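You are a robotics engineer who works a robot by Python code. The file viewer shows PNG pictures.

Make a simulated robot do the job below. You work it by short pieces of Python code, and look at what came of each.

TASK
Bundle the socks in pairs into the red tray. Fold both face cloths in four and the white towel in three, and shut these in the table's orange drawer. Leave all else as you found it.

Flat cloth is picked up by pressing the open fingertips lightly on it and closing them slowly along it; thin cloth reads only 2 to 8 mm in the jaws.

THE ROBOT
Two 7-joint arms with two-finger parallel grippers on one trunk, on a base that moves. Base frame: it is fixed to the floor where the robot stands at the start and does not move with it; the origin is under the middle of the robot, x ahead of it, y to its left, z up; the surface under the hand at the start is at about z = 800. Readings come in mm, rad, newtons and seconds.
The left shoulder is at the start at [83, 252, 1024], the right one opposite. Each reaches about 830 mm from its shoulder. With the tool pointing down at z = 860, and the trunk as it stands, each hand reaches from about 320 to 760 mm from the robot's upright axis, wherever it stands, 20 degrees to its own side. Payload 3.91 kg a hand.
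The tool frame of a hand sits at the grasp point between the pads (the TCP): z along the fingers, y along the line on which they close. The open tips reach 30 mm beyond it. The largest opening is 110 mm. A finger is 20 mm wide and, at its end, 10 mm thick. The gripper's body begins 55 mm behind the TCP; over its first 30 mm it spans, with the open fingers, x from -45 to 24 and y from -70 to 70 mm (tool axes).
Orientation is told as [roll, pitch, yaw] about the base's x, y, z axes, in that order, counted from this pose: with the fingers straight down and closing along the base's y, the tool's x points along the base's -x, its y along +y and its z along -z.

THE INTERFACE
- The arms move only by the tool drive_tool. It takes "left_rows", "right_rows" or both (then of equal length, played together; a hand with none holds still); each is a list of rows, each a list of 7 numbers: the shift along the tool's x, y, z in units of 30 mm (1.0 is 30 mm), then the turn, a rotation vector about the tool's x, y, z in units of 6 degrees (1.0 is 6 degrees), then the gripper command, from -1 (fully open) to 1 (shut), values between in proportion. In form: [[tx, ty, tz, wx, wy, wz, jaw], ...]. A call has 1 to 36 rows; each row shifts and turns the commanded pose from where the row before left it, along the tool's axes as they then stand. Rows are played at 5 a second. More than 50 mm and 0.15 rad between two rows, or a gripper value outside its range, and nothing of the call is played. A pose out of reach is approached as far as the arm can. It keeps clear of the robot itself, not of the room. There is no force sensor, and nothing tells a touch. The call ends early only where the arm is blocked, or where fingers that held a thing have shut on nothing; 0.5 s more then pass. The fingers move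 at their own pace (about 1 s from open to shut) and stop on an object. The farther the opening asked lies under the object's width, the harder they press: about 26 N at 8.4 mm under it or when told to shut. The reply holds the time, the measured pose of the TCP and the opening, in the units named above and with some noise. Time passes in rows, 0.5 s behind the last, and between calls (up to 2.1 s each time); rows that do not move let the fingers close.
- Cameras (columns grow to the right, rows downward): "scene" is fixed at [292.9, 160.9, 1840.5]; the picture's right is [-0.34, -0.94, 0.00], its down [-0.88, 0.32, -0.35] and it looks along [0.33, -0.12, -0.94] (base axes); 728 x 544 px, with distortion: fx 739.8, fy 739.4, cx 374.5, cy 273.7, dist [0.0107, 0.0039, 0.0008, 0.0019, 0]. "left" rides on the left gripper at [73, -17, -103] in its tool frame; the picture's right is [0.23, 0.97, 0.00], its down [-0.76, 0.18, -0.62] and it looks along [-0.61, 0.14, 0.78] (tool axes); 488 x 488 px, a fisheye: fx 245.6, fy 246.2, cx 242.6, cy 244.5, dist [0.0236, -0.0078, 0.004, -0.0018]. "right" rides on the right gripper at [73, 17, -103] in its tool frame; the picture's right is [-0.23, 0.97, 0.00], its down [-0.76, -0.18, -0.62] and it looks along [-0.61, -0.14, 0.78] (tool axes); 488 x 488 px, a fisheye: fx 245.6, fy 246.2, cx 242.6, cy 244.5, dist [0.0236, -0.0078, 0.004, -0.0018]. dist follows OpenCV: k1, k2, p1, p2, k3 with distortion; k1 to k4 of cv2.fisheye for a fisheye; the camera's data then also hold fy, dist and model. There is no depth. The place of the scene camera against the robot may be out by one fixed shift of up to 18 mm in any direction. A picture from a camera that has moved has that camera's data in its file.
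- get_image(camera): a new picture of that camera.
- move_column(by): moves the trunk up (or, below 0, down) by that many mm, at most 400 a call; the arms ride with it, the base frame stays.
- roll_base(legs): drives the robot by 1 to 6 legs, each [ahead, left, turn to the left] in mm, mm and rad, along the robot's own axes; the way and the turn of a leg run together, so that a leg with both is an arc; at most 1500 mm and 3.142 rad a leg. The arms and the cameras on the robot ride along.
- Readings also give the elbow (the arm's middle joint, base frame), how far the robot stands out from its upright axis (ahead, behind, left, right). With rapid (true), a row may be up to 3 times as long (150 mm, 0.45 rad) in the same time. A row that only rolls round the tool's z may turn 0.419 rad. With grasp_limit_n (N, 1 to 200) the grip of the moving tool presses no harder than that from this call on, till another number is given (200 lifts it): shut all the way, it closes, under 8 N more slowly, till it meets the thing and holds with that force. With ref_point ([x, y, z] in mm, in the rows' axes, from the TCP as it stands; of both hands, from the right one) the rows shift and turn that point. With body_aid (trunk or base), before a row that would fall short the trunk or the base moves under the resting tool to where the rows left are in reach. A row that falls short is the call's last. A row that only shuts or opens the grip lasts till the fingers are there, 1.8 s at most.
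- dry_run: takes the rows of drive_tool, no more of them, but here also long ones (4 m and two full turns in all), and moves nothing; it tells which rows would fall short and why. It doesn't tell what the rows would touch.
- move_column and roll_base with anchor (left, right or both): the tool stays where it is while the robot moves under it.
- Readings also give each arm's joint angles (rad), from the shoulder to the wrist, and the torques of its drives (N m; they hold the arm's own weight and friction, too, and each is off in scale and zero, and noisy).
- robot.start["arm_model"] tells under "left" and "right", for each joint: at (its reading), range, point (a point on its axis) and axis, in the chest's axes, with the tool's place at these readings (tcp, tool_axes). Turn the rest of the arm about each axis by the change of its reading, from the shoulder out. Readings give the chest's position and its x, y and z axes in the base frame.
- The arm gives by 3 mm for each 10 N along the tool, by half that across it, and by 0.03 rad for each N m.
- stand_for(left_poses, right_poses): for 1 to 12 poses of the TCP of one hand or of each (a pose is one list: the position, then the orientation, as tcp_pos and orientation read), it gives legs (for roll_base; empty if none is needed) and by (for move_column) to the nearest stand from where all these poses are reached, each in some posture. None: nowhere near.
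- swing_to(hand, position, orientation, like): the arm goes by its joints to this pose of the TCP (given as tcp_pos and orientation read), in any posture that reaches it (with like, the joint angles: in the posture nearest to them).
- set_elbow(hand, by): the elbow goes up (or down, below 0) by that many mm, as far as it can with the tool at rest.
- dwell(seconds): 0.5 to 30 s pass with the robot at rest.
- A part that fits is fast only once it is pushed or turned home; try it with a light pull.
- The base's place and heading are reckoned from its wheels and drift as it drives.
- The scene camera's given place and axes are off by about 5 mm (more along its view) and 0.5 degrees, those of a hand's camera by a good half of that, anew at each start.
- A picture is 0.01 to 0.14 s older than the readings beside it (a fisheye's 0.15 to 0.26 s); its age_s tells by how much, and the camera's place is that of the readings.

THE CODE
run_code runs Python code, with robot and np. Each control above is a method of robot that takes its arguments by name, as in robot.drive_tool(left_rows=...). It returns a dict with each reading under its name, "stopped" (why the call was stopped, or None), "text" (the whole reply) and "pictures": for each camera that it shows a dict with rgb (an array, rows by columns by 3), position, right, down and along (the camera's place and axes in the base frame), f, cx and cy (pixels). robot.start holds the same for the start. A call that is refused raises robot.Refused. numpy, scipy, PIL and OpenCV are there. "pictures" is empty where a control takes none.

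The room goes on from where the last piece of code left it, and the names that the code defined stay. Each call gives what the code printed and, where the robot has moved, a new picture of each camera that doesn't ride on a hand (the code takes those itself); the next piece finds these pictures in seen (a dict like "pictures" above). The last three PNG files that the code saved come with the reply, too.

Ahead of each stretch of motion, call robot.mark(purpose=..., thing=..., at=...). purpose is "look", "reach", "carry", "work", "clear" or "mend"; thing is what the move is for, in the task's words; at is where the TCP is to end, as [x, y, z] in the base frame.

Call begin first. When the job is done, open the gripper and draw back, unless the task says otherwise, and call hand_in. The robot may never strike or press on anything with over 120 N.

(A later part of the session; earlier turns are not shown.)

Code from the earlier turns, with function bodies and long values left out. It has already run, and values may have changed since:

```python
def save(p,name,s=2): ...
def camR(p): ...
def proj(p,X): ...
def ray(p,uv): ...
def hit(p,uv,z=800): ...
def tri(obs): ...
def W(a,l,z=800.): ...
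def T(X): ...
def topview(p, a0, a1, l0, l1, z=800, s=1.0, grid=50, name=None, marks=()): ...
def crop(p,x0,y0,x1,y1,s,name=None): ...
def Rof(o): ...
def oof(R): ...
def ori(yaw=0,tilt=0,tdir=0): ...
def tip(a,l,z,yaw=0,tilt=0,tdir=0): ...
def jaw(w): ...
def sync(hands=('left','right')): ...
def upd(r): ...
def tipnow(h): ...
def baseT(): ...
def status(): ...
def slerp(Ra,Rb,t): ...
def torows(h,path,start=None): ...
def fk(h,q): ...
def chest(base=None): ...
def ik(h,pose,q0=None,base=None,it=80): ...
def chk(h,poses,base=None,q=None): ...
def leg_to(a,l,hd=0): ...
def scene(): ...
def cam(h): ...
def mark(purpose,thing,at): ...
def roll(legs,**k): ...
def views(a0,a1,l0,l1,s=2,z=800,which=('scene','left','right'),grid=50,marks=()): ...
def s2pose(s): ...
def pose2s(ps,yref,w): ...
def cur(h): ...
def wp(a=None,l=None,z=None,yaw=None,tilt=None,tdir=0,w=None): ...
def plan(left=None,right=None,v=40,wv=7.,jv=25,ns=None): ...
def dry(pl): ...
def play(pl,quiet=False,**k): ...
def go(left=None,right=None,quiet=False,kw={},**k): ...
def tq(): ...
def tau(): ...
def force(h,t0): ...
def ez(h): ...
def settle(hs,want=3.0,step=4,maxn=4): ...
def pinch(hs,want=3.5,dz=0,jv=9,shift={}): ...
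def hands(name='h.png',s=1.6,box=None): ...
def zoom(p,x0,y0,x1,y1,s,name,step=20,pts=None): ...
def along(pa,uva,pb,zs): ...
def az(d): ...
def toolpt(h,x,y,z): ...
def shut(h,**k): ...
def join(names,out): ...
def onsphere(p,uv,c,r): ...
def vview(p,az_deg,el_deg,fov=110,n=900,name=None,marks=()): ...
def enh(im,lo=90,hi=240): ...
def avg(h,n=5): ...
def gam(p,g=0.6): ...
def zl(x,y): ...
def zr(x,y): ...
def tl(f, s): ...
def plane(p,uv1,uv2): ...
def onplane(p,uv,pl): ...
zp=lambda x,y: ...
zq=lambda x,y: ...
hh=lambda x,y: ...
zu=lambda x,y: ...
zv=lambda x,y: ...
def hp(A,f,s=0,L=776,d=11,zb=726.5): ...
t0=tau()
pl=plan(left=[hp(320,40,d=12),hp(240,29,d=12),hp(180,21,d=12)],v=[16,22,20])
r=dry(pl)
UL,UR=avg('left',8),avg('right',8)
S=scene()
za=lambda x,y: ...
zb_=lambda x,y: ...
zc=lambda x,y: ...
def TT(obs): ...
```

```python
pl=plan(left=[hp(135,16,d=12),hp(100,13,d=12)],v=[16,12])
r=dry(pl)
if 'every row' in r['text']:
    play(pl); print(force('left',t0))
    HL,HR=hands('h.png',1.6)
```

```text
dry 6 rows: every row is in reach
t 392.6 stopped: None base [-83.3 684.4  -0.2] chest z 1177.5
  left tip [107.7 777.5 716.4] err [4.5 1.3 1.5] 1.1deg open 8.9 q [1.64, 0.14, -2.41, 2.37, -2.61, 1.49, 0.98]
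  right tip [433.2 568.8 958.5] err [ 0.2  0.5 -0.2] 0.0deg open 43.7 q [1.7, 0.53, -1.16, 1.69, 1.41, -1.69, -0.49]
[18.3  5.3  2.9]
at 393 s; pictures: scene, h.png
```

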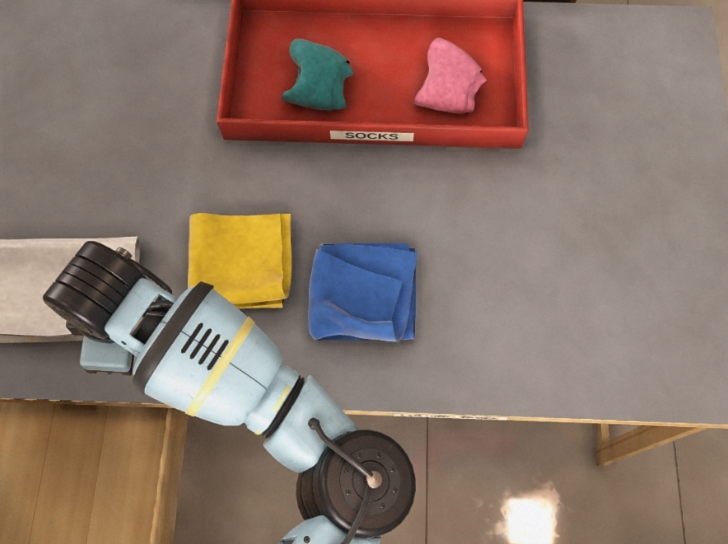

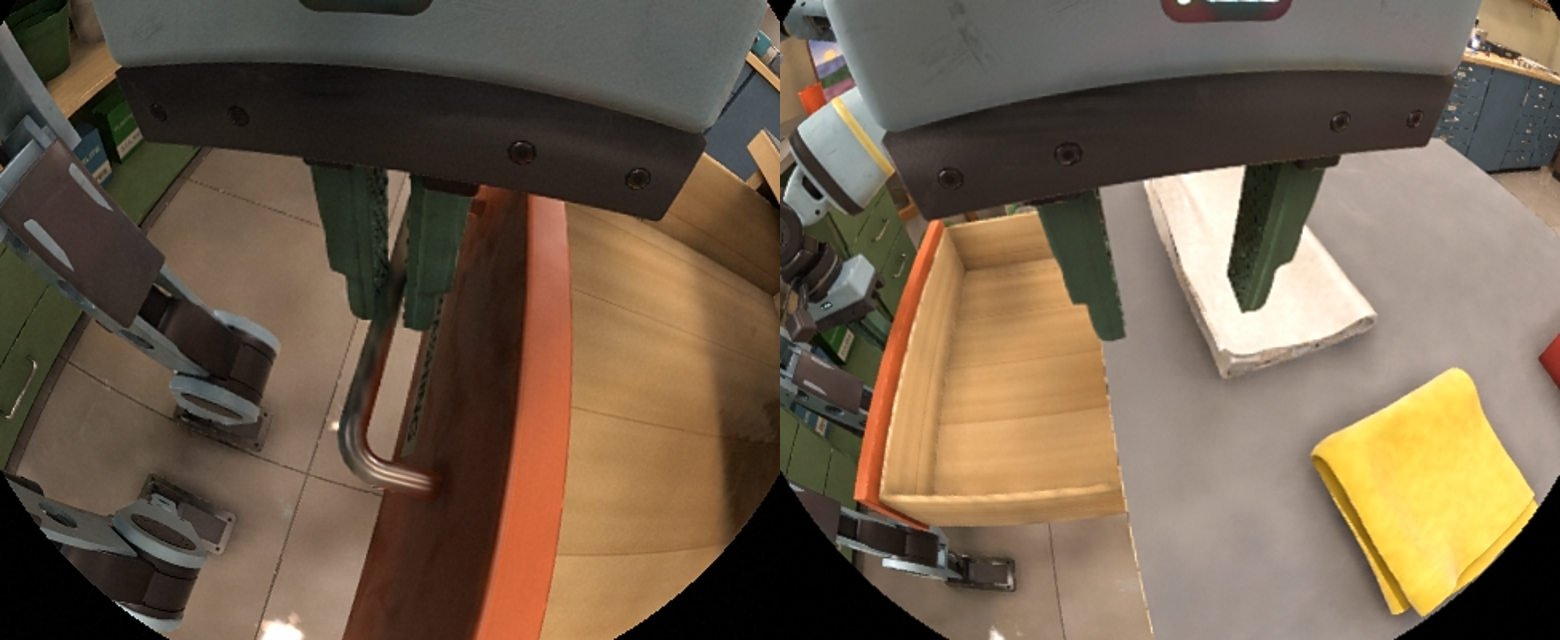

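```python
UR=avg('right',4); topview(UR,380,730,380,980,z=803,s=2,name='t.png')
mark('clear','orange drawer handle',W(103,778,790))
pl=plan(left=[wp(107,777,716,90,13,0,19),wp(103,777,738,90,7,0,19),wp(101,777,757,90,3,180,19),wp(112,779,792,90,15,180,22),wp(250,835,850,90,13,180,34),wp(440,895,885,90,4,0,44)],
        right=[wp(),wp(),wp(),wp(),wp(445,600,930,90,9,70),wp(455,645,885,90,8,50,44)],v=[8,14,14,22,40,40],jv=6)
r=dry(pl); print([np.round(x[:3]).tolist() for x in pl['left']['ss']])
```

```text
dry 17 rows: every row is in reach
[[104.0, 776.0, 715.0], [106.0, 777.0, 715.0], [107.0, 777.0, 716.0], [105.0, 777.0, 724.0], [103.0, 777.0, 740.0], [101.0, 777.0, 753.0], [103.0, 777.0, 771.0], [112.0, 779.0, 791.0], [131.0, 786.0, 808.0], [165.0, 800.0, 824.0], [207.0, 818.0, 838.0], [247.0, 834.0, 849.0], [286.0, 847.0, 858.0], [329.0, 861.0, 867.0], [372.0, 874.0, 874.0], [411.0, 886.0, 880.0], [440.0, 895.0, 885.0]]
at 393 s; pictures: scene, t.png
```

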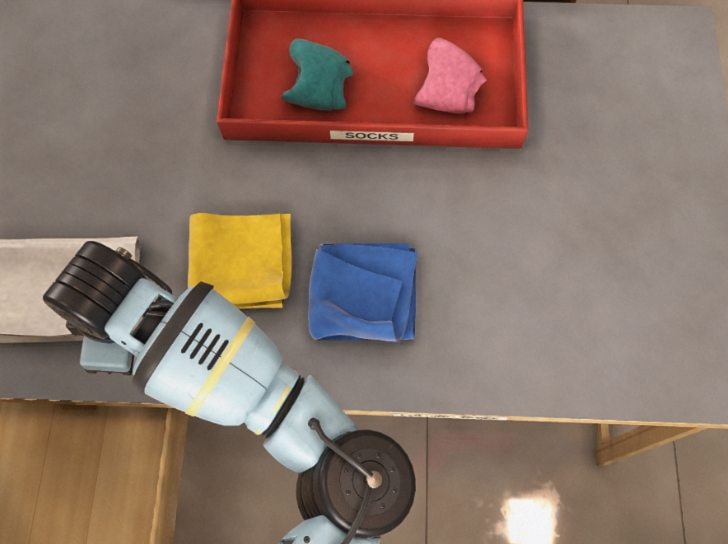

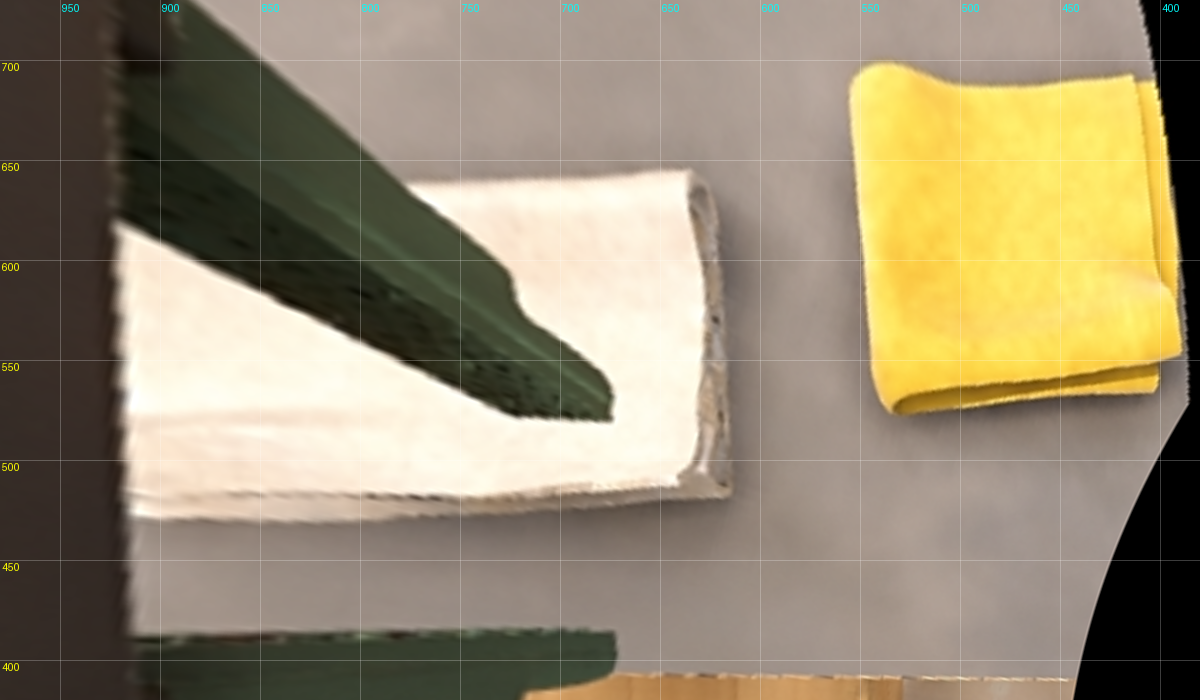

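```python
def subplan(pl,i0,i1): return {h:dict(ss=d['ss'][i0:i1],path=d['path'][i0:i1],rows=d['rows'][i0:i1]) for h,d in pl.items()}
play(subplan(pl,0,4),quiet=True)
mark('reach','white towel: near edge',W(488,895,812))
play(subplan(pl,4,17))
UL,UR=avg('left',4),avg('right',4)
topview(UL,100,700,550,1030,z=806,s=1.6,name='a.png'); topview(UR,100,700,520,1000,z=800,s=1.6,name='b.png'); join(['a.png','b.png'],'t.png')
HL,HR=hands('h.png',1.6)
```

```text
t 397.1 stopped: None base [-83.3 684.4  -0.2] chest z 1179.0
  left tip [439.7 895.2 885.6] err [-0.3  0.2  0.6] 0.0deg open 42.9 q [2.21, 0.66, -2.1, 1.73, -1.5, 1.13, -0.55]
  right tip [454.2 644.9 884.6] err [-0.9 -0.  -0.4] 0.3deg open 43.7 q [1.64, 0.3, -1.3, 1.51, 1.2, -1.57, -0.44]
at 397 s; pictures: scene, t.png, h.png
```

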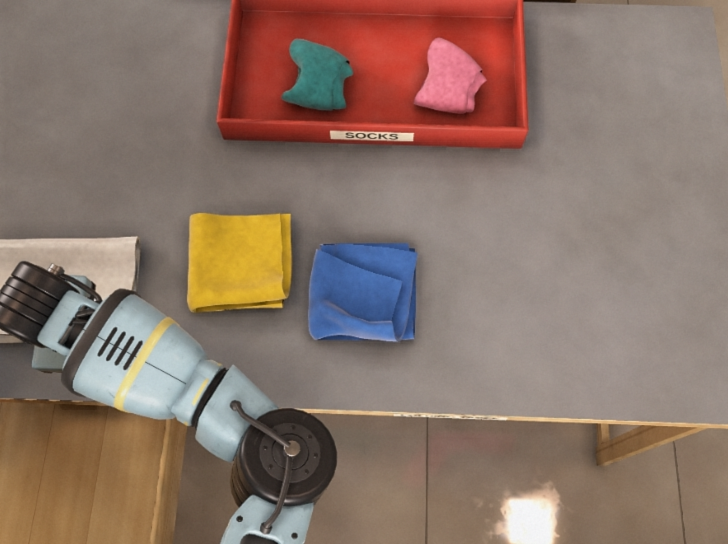

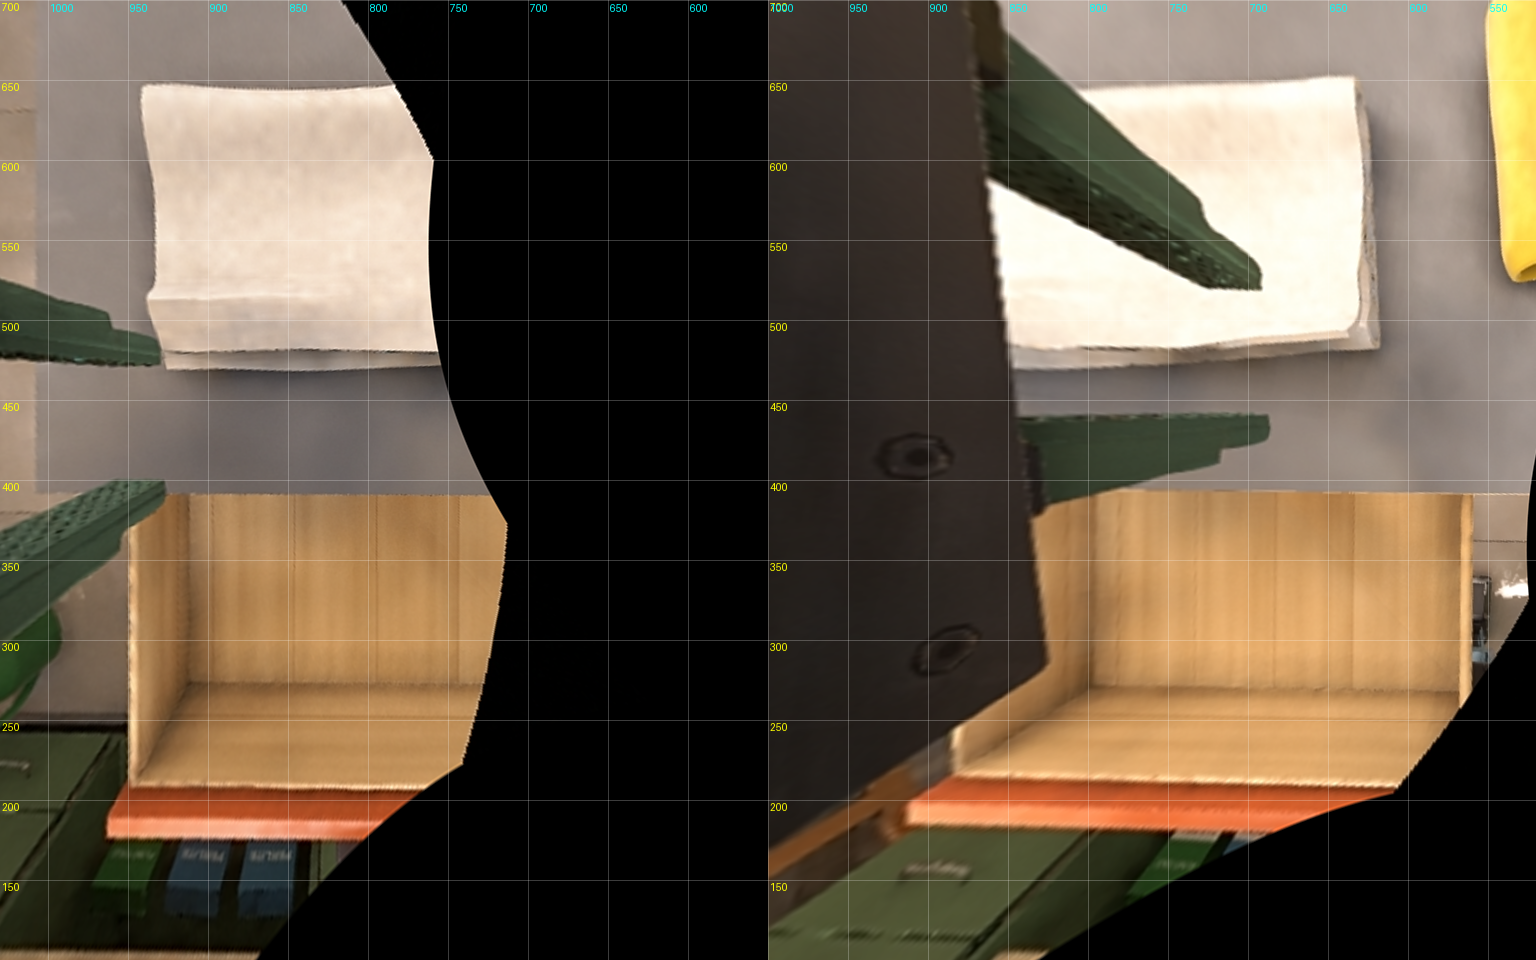

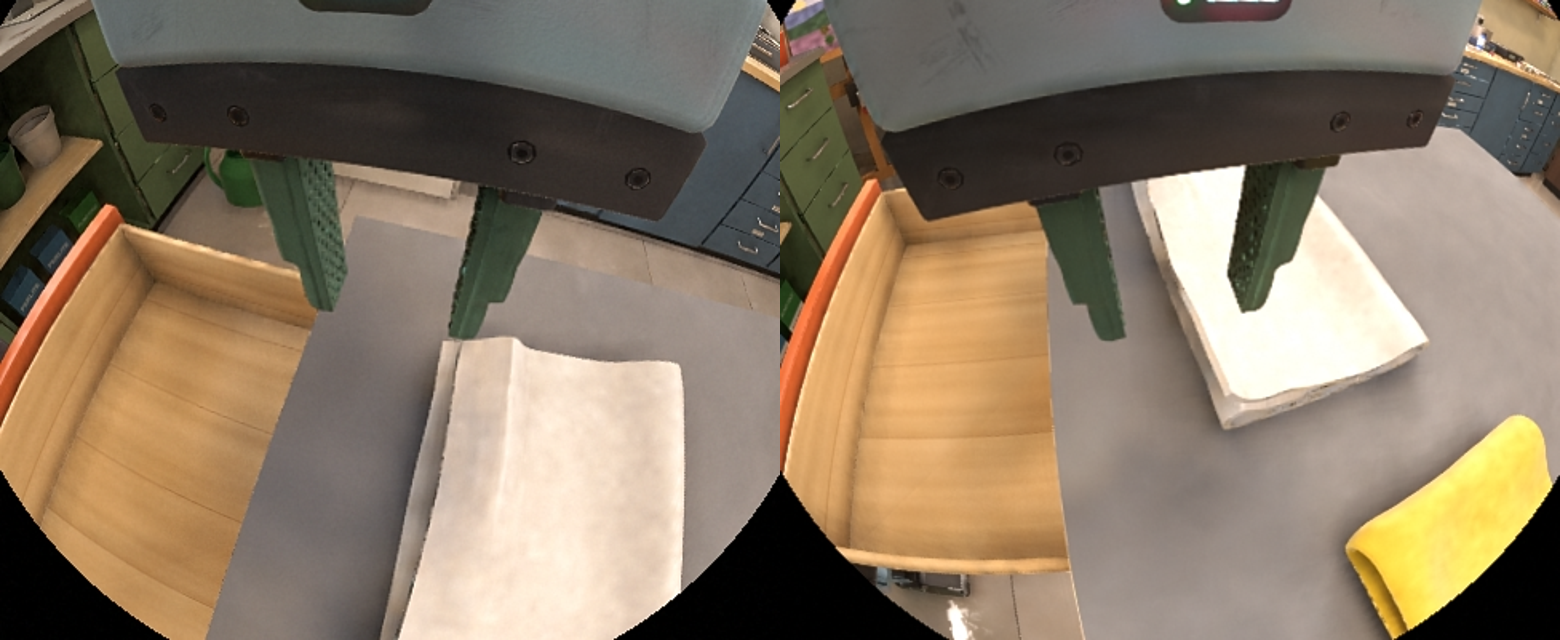

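```python
pl=plan(left=[wp(488,891,840,91,8,0,56),wp(493,890,816)],right=[wp(497,658,836,92,8,0,56),wp(502,660,808)],v=[26,11])
r=dry(pl)
if 'every row' in r['text']:
    play(pl); settle(['left','right'],want=3,maxn=5)
    HL,HR=hands('h.png',1.6)
```

```text
dry 6 rows: every row is in reach
t 398.7 stopped: None base [-83.3 684.4  -0.2] chest z 1179.0
  left tip [492.4 890.3 816.5] err [-0.7  0.2  0.5] 0.3deg open 57.0 q [2.05, 0.55, -2.11, 1.49, -1.6, 1.0, -0.58]
  right tip [501.3 659.7 807.8] err [-0.7 -0.2 -0.2] 0.3deg open 56.7 q [1.6, 0.12, -1.4, 1.14, 1.06, -1.45, -0.6]
contact {'left': (np.float64(809.5), np.float64(3.5)), 'right': (np.float64(799.9), np.float64(3.9))}
at 400 s; pictures: scene, h.png
```

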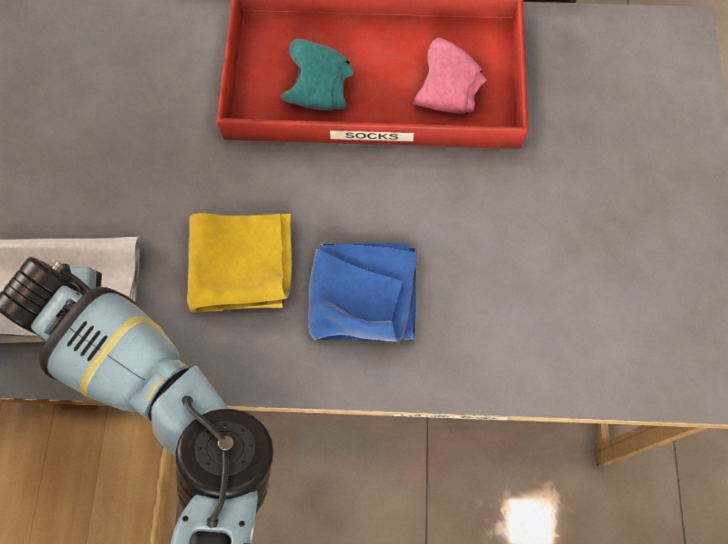

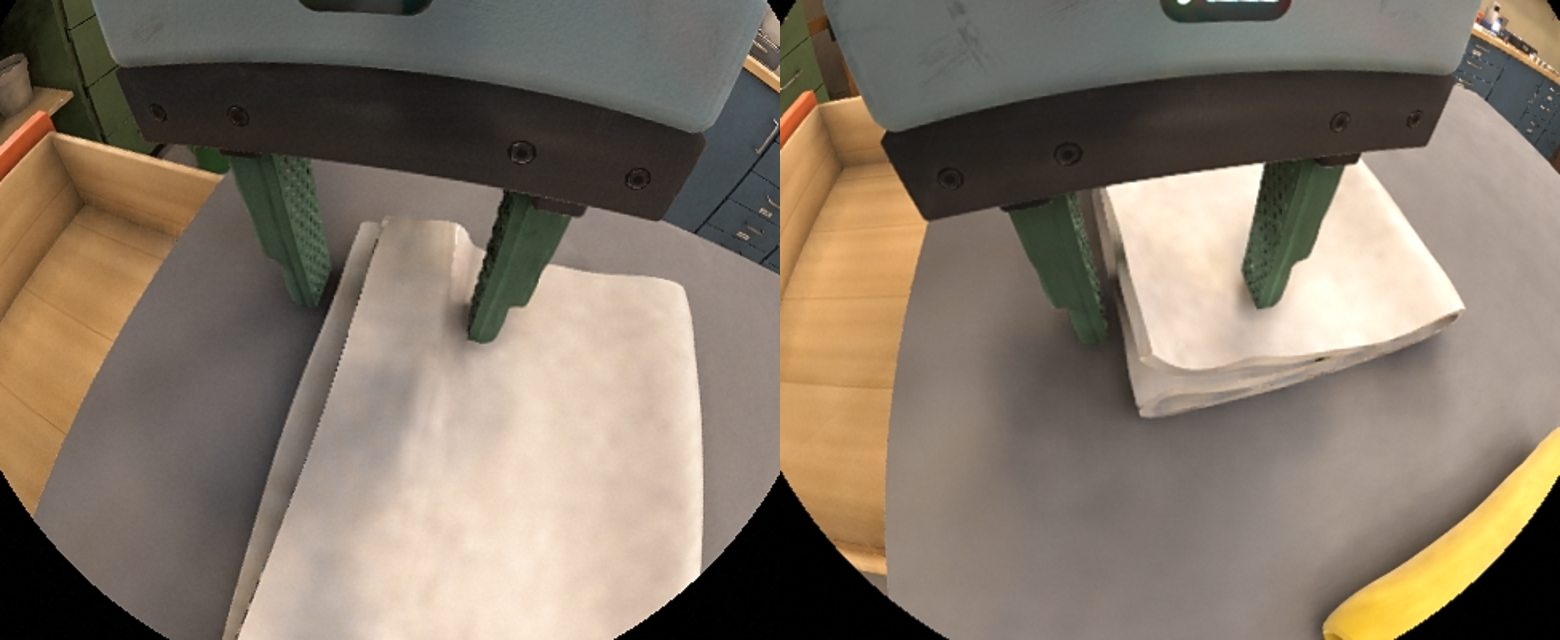

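```python
pinch(['left','right'],want=3.5,dz=0)
HL,HR=hands('h.png',1.6)
```

```text
t 403.8 stopped: None base [-83.3 684.3  -0.2] chest z 1179.0
  left tip [495.2 889.1 811.7] err [ 1.9 -0.8  5.7] 0.7deg open 8.9 q [2.03, 0.55, -2.1, 1.48, -1.6, 0.98, -0.59]
  right tip [504.  660.4 801.4] err [1.6 0.4 4.9] 0.8deg open 14.9 q [1.59, 0.11, -1.4, 1.12, 1.04, -1.43, -0.6]
at 404 s; pictures: scene, h.png
```

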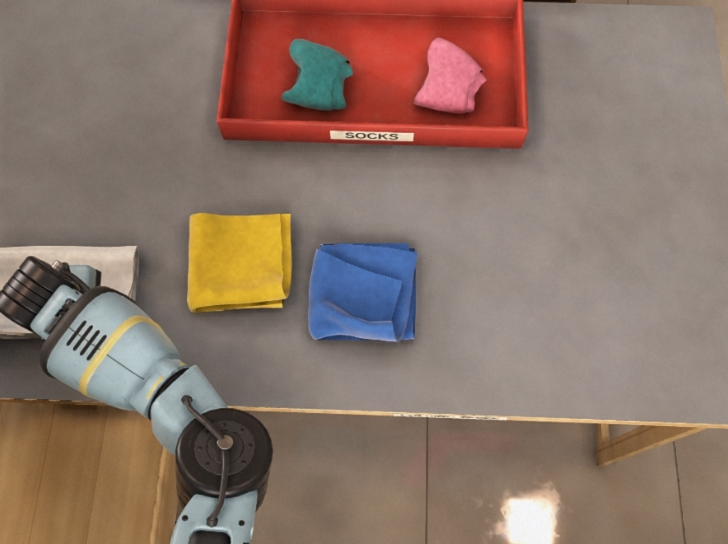

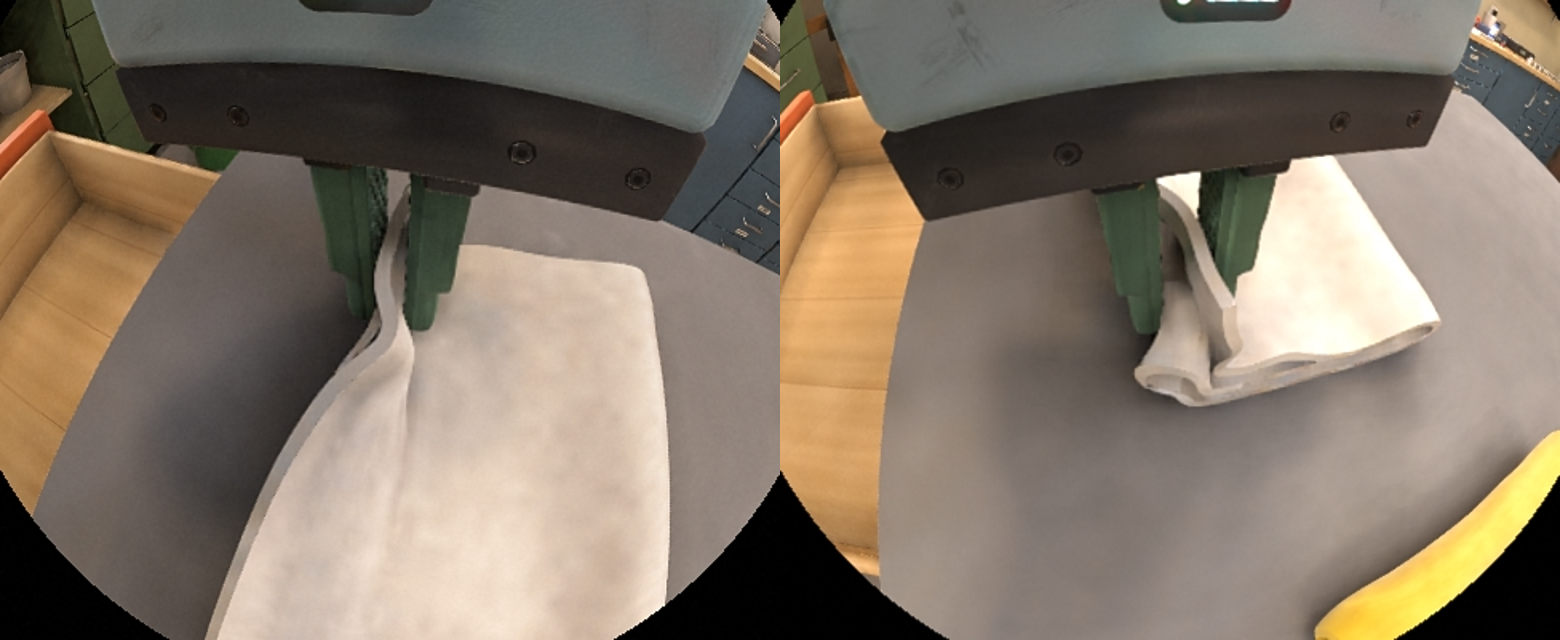

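```python
mark('carry','white towel into the orange drawer',W(235,882,690))
go(left=[wp(497,890,835,91,4,0),wp(505,890,872,90,4,180)],right=[wp(506,660,826,91,4,0),wp(511,660,863,90,5,140)],v=[12,18])
HL,HR=hands('h.png',1.6)
```

```text
t 406.0 stopped: None base [-83.3 684.4  -0.2] chest z 1178.2
  left tip [504.8 890.3 871.6] err [-0.1  0.4 -0.4] 0.3deg open 7.8 q [2.08, 0.47, -2.02, 1.23, -1.29, 1.28, -0.88]
  right tip [510.8 659.9 863.3] err [-0.4 -0.   0.3] 0.4deg open 13.2 q [1.7, 0.04, -1.3, 0.9, 1.28, -1.59, -0.76]
at 406 s; pictures: scene, h.png
```

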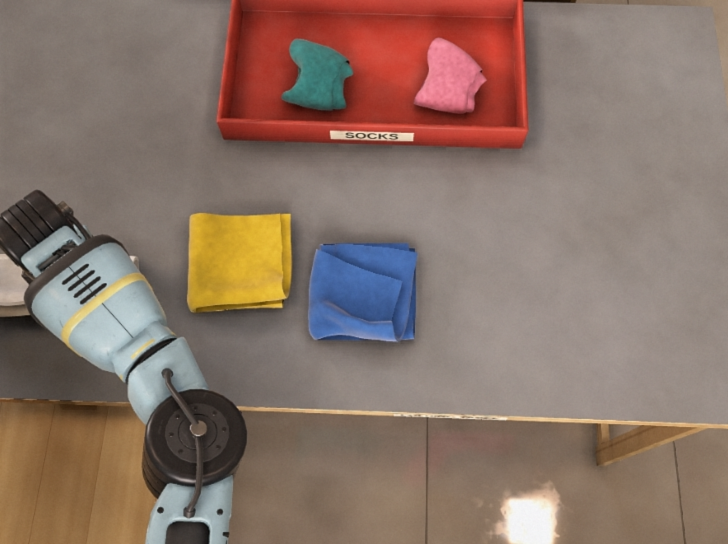

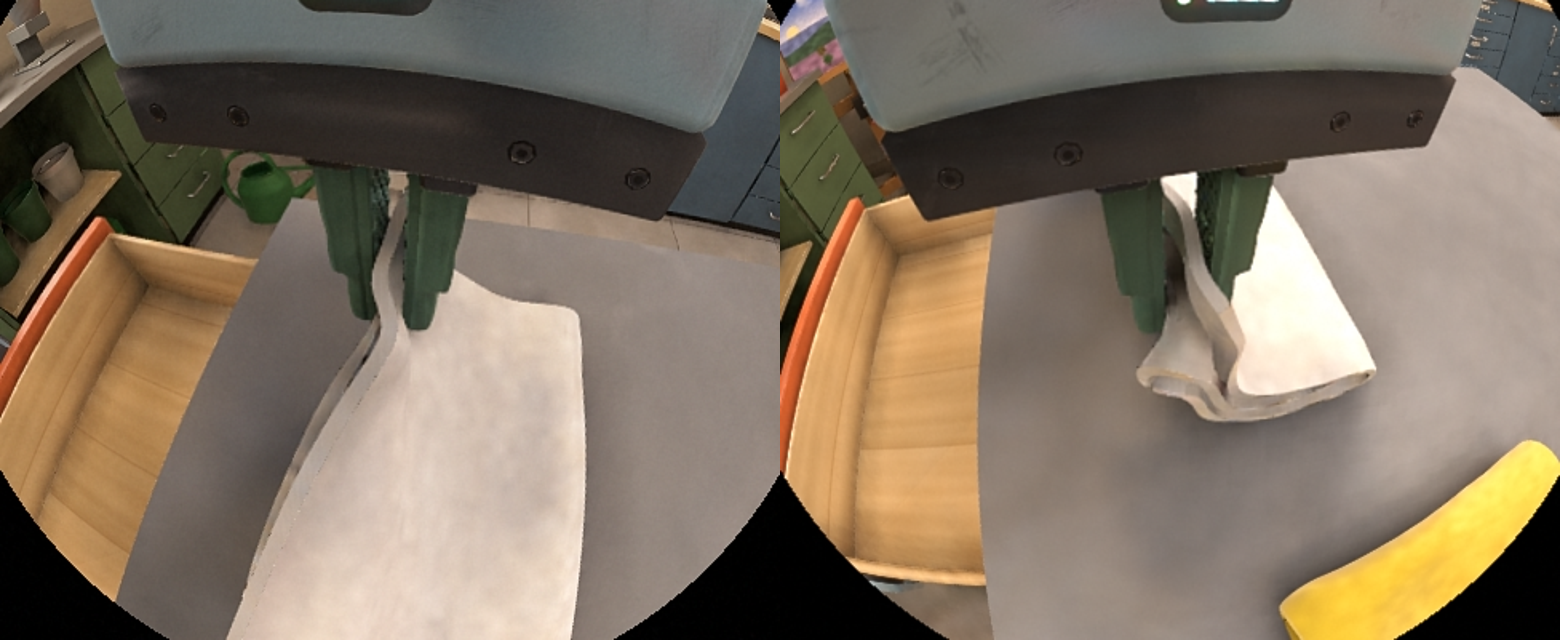

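```python
pl=plan(left=[wp(470,888,940,90,3,180),wp(385,886,940,90,4,180),wp(358,885,870,90,5,180),wp(350,885,812,90,6,180),wp(305,885,764,90,9,180),wp(262,885,720,90,12,180),wp(243,885,686,90,14,180)],
        right=[wp(474,658,931,90,6,120),wp(387,656,931,90,8,120),wp(358,655,861,90,9,125),wp(350,655,803,90,10,130),wp(305,655,755,90,12,140),wp(262,655,711,90,14,150),wp(243,655,677,90,16,155)],v=[28,30,26,24,22,20,13])
r=dry(pl)
if 'every row' in r['text']:
    play(pl)
    HL,HR=hands('h.png',1.6)
    topview(HL,100,500,550,1030,z=675,s=1.6,name='a.png'); topview(HR,100,500,520,1000,z=667,s=1.6,name='b.png'); join(['a.png','b.png'],'t.png')
```

```text
dry 20 rows: every row is in reach
t 410.7 stopped: None base [-83.3 684.4  -0.2] chest z 1178.8
  left tip [242.2 884.7 686.2] err [-0.8 -0.2  0.2] 0.2deg open 7.8 q [1.73, 0.68, -2.16, 1.88, -1.77, 1.01, -0.3]
  right tip [243.1 654.9 677. ] err [ 0.  -0.1  0.1] 0.3deg open 12.7 q [1.2, 0.35, -1.49, 1.66, 1.1, -1.4, -0.3]
at 411 s; pictures: scene, h.png, t.png
```

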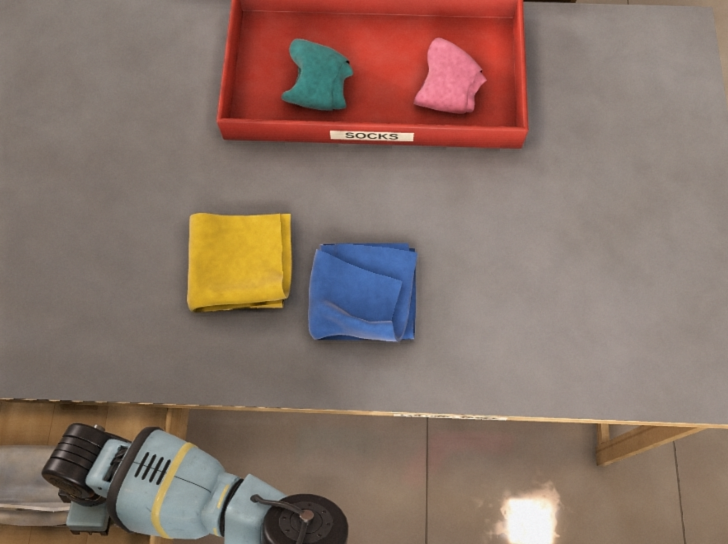

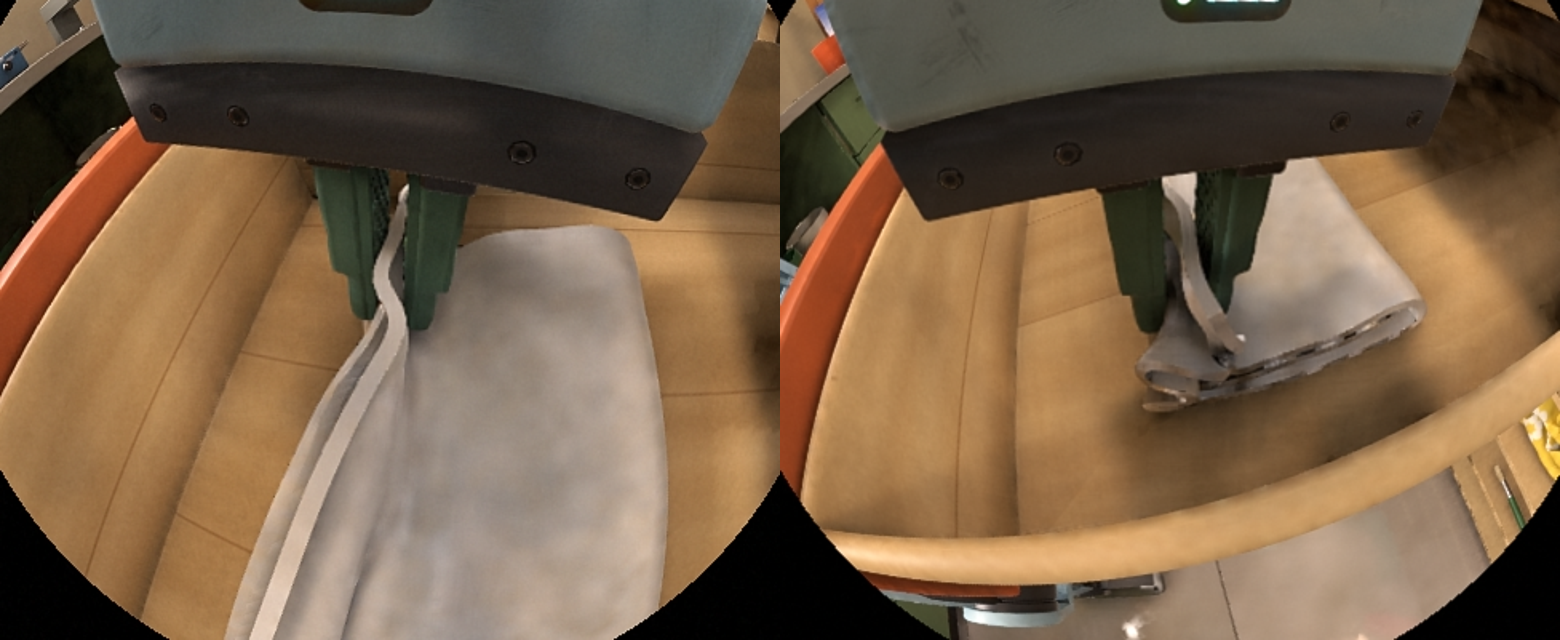

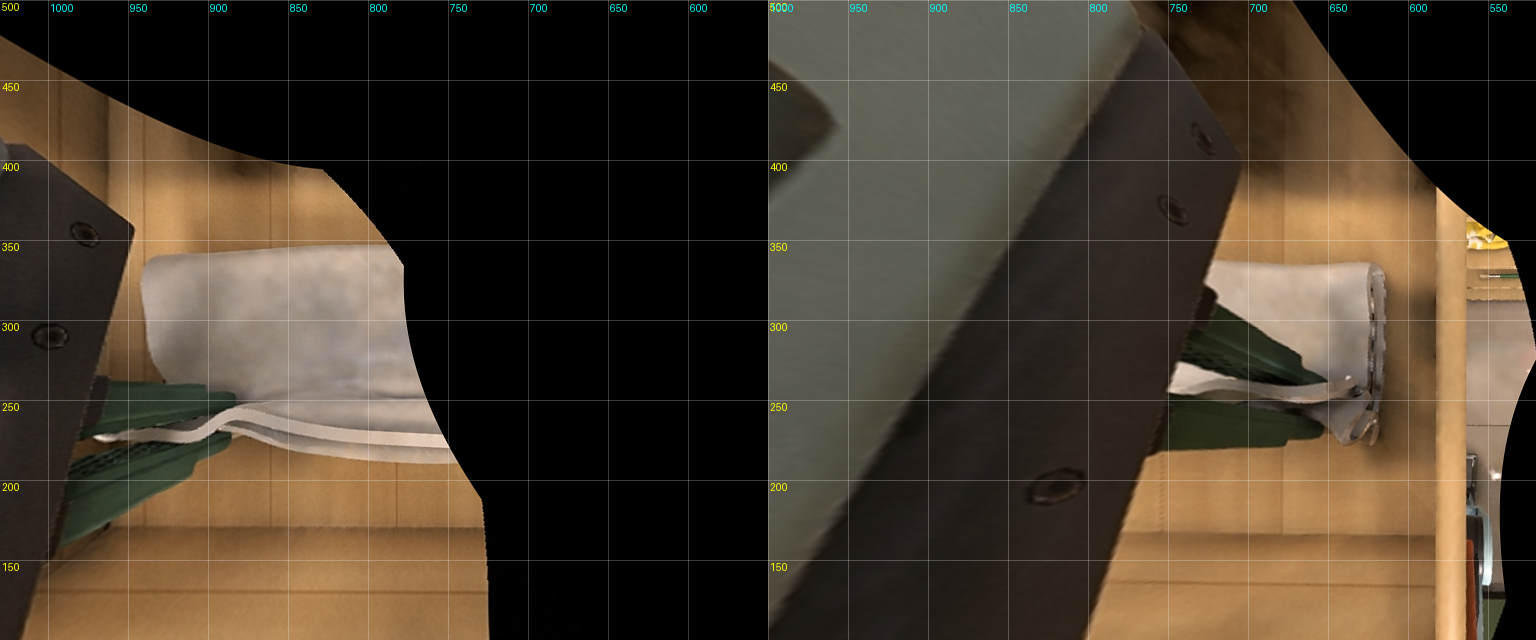

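```python
UR=avg('right',10); UL=avg('left',6); S=scene()
crop(gam(UR,.7),70,120,290,260,7).rotate(180).save('z.png')
zoom(gam(S,.7),0,410,130,544,7,'c.png',20)
```

```text
at 411 s; pictures: z.png, c.png
```

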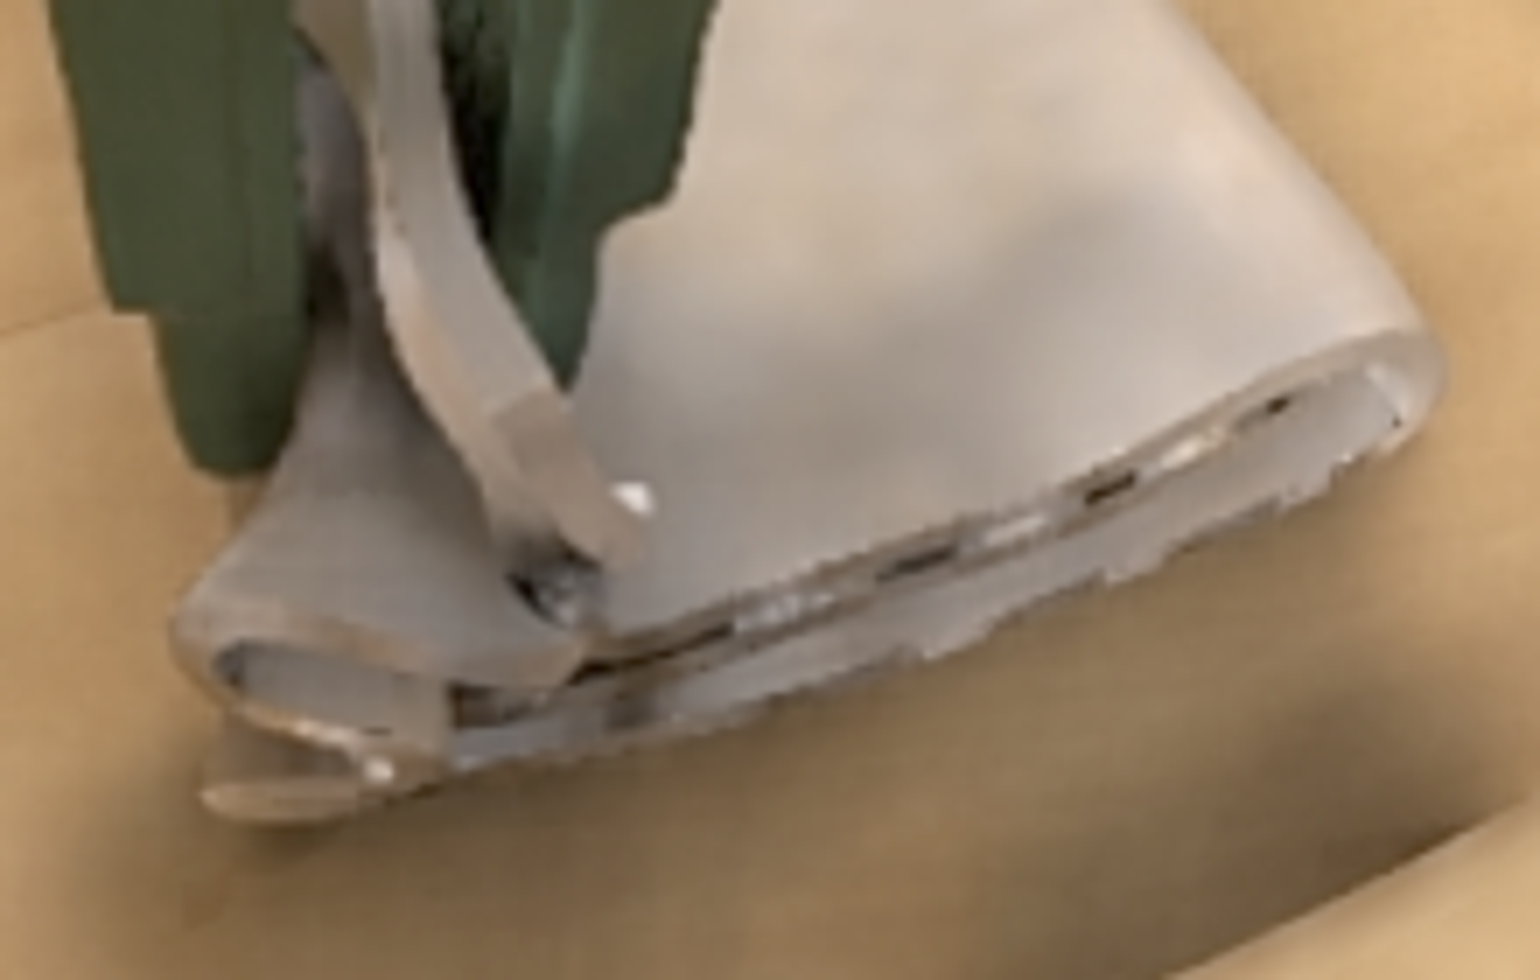

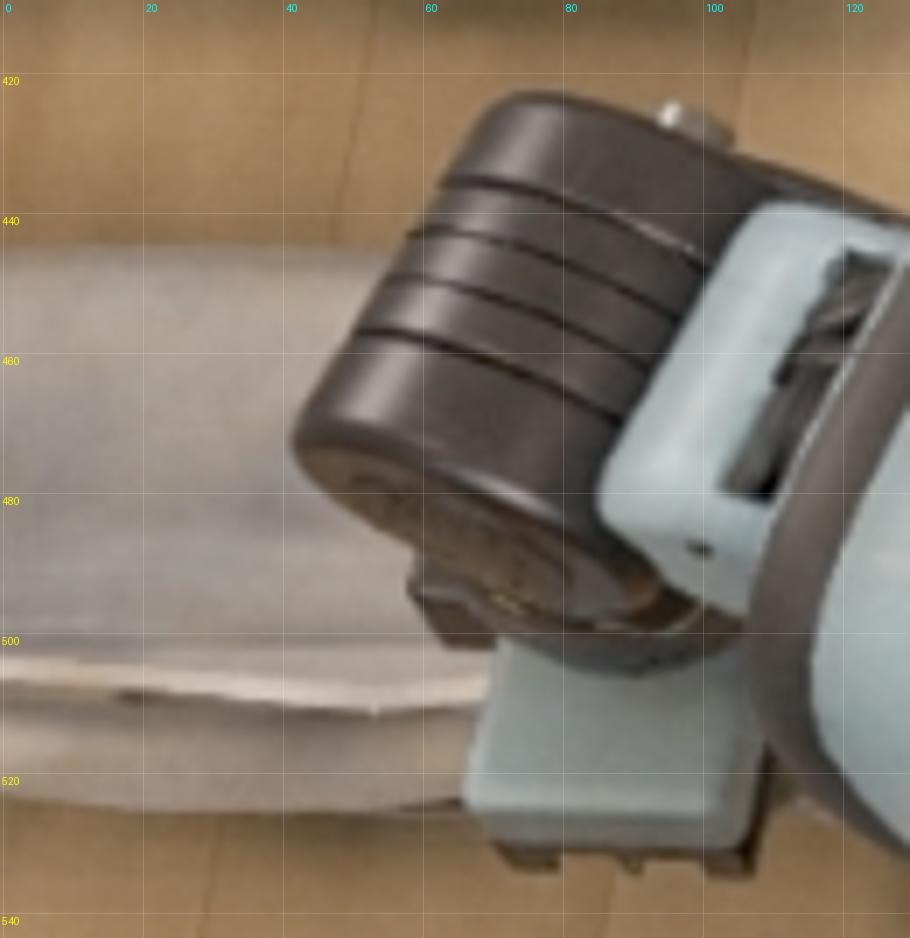

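```python
mark('mend','white towel: take out the pleat',W(366,885,826))
pl=plan(left=[wp(268,885,735,90,12,180),wp(325,885,795,90,8,180),wp(366,885,826,90,5,180)],
        right=[wp(268,655,726,90,14,150),wp(325,655,786,90,11,135),wp(366,655,817,90,9,125)],v=[20,24,18])
r=dry(pl)
if 'every row' in r['text']:
    play(pl)
    HL,HR=hands('h.png',1.6)
    UR=avg('right',6); crop(gam(UR,.8),120,40,340,260,4).rotate(180).save('z.png')
```

```text
dry 9 rows: every row is in reach
t 413.0 stopped: None base [-83.3 684.4  -0.2] chest z 1178.0
  left tip [365.8 885.3 826. ] err [-0.1  0.2  0. ] 0.4deg open 7.8 q [2.02, 0.71, -2.01, 1.84, -1.57, 1.21, -0.45]
  right tip [366.  654.8 816.7] err [ 0.   0.  -0.2] 0.4deg open 12.7 q [1.48, 0.33, -1.33, 1.64, 1.23, -1.58, -0.34]
at 415 s; pictures: scene, h.png, z.png
```

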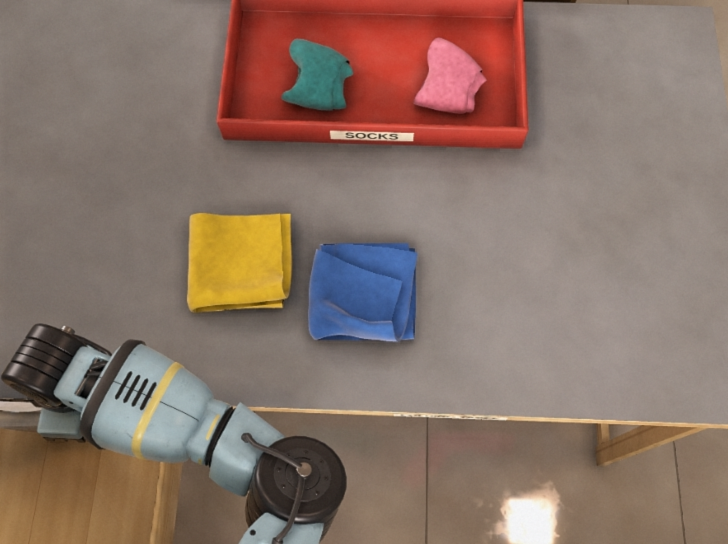

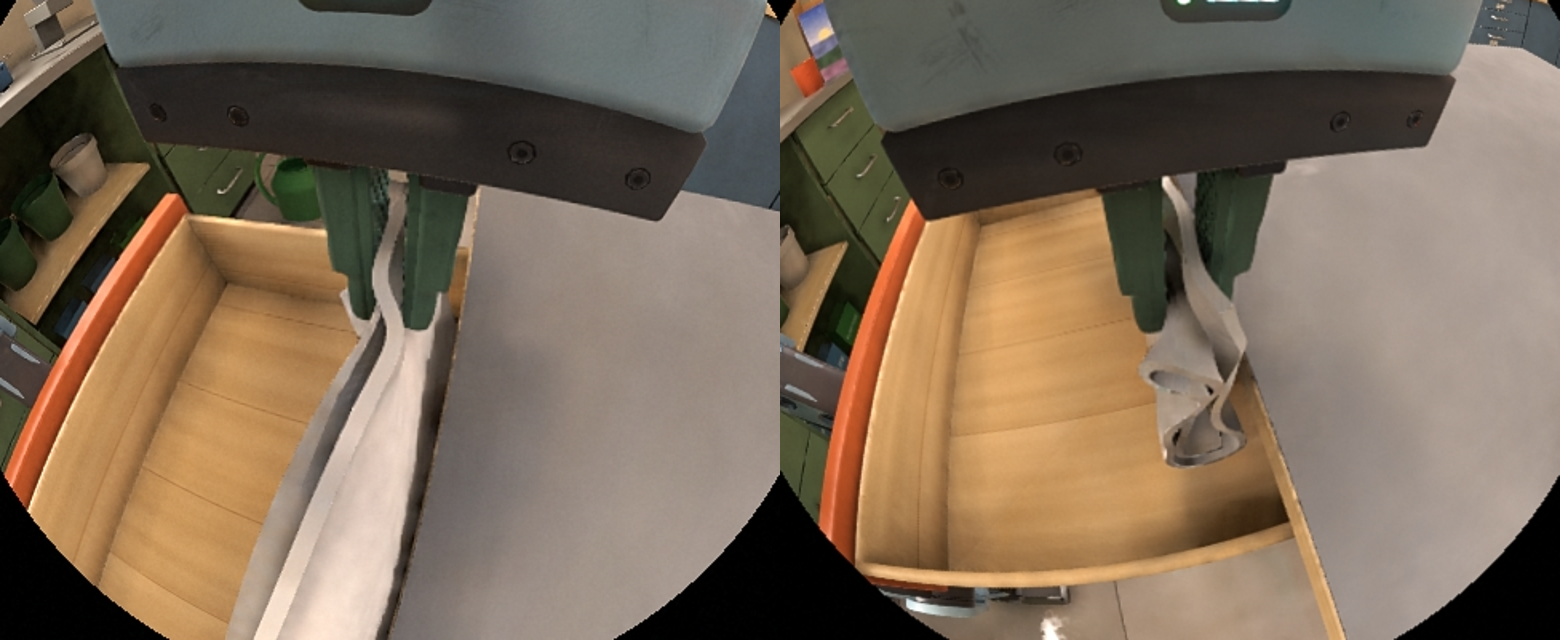

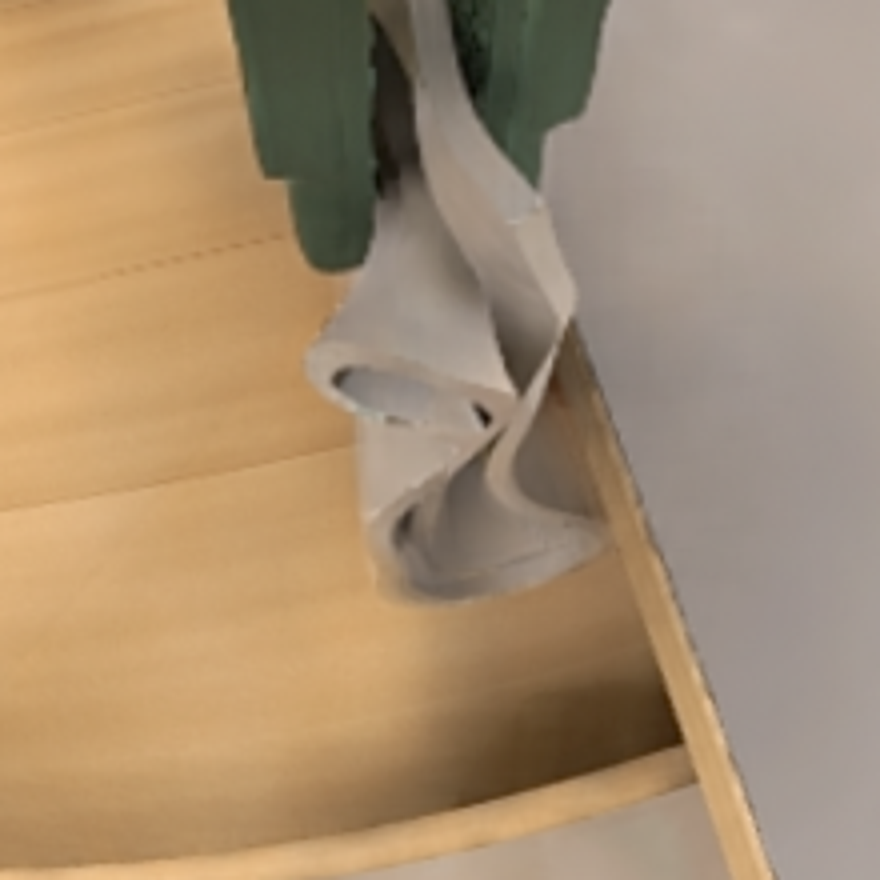

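```python
mark('carry','white towel into the orange drawer',W(212,885,686))
pl=plan(left=[wp(357,885,797,90,4,180),wp(315,885,790,90,7,180),wp(266,885,765,90,11,180),wp(231,885,725,90,14,180),wp(211,885,686,90,16,180)],
        right=[wp(357,655,788,90,8,120),wp(315,655,781,90,10,135),wp(266,655,756,90,13,148),wp(231,655,716,90,16,155),wp(211,655,677,90,18,158)],v=[16,20,22,20,14])
r=dry(pl)
if 'every row' in r['text']:
    play(pl)
    HL,HR=hands('h.png',1.6)
    UR=avg('right',6); crop(gam(UR,.7),50,120,290,260,6).rotate(180).save('z.png')
    topview(HL,100,500,550,1030,z=675,s=1.6,name='a.png'); topview(HR,100,500,520,1000,z=667,s=1.6,name='b.png'); join(['a.png','b.png'],'t.png')
```

```text
dry 13 rows: every row is in reach
t 417.8 stopped: None base [-83.3 684.4  -0.2] chest z 1178.4
  left tip [210.7 884.9 686.2] err [-0.5  0.   0.3] 0.5deg open 7.8 q [1.71, 0.7, -2.17, 1.96, -1.81, 1.01, -0.24]
  right tip [211.2 654.6 676.9] err [ 0.1 -0.4 -0. ] 0.3deg open 12.7 q [1.17, 0.37, -1.5, 1.73, 1.1, -1.41, -0.24]
at 419 s; pictures: scene, h.png, z.png, t.png
```

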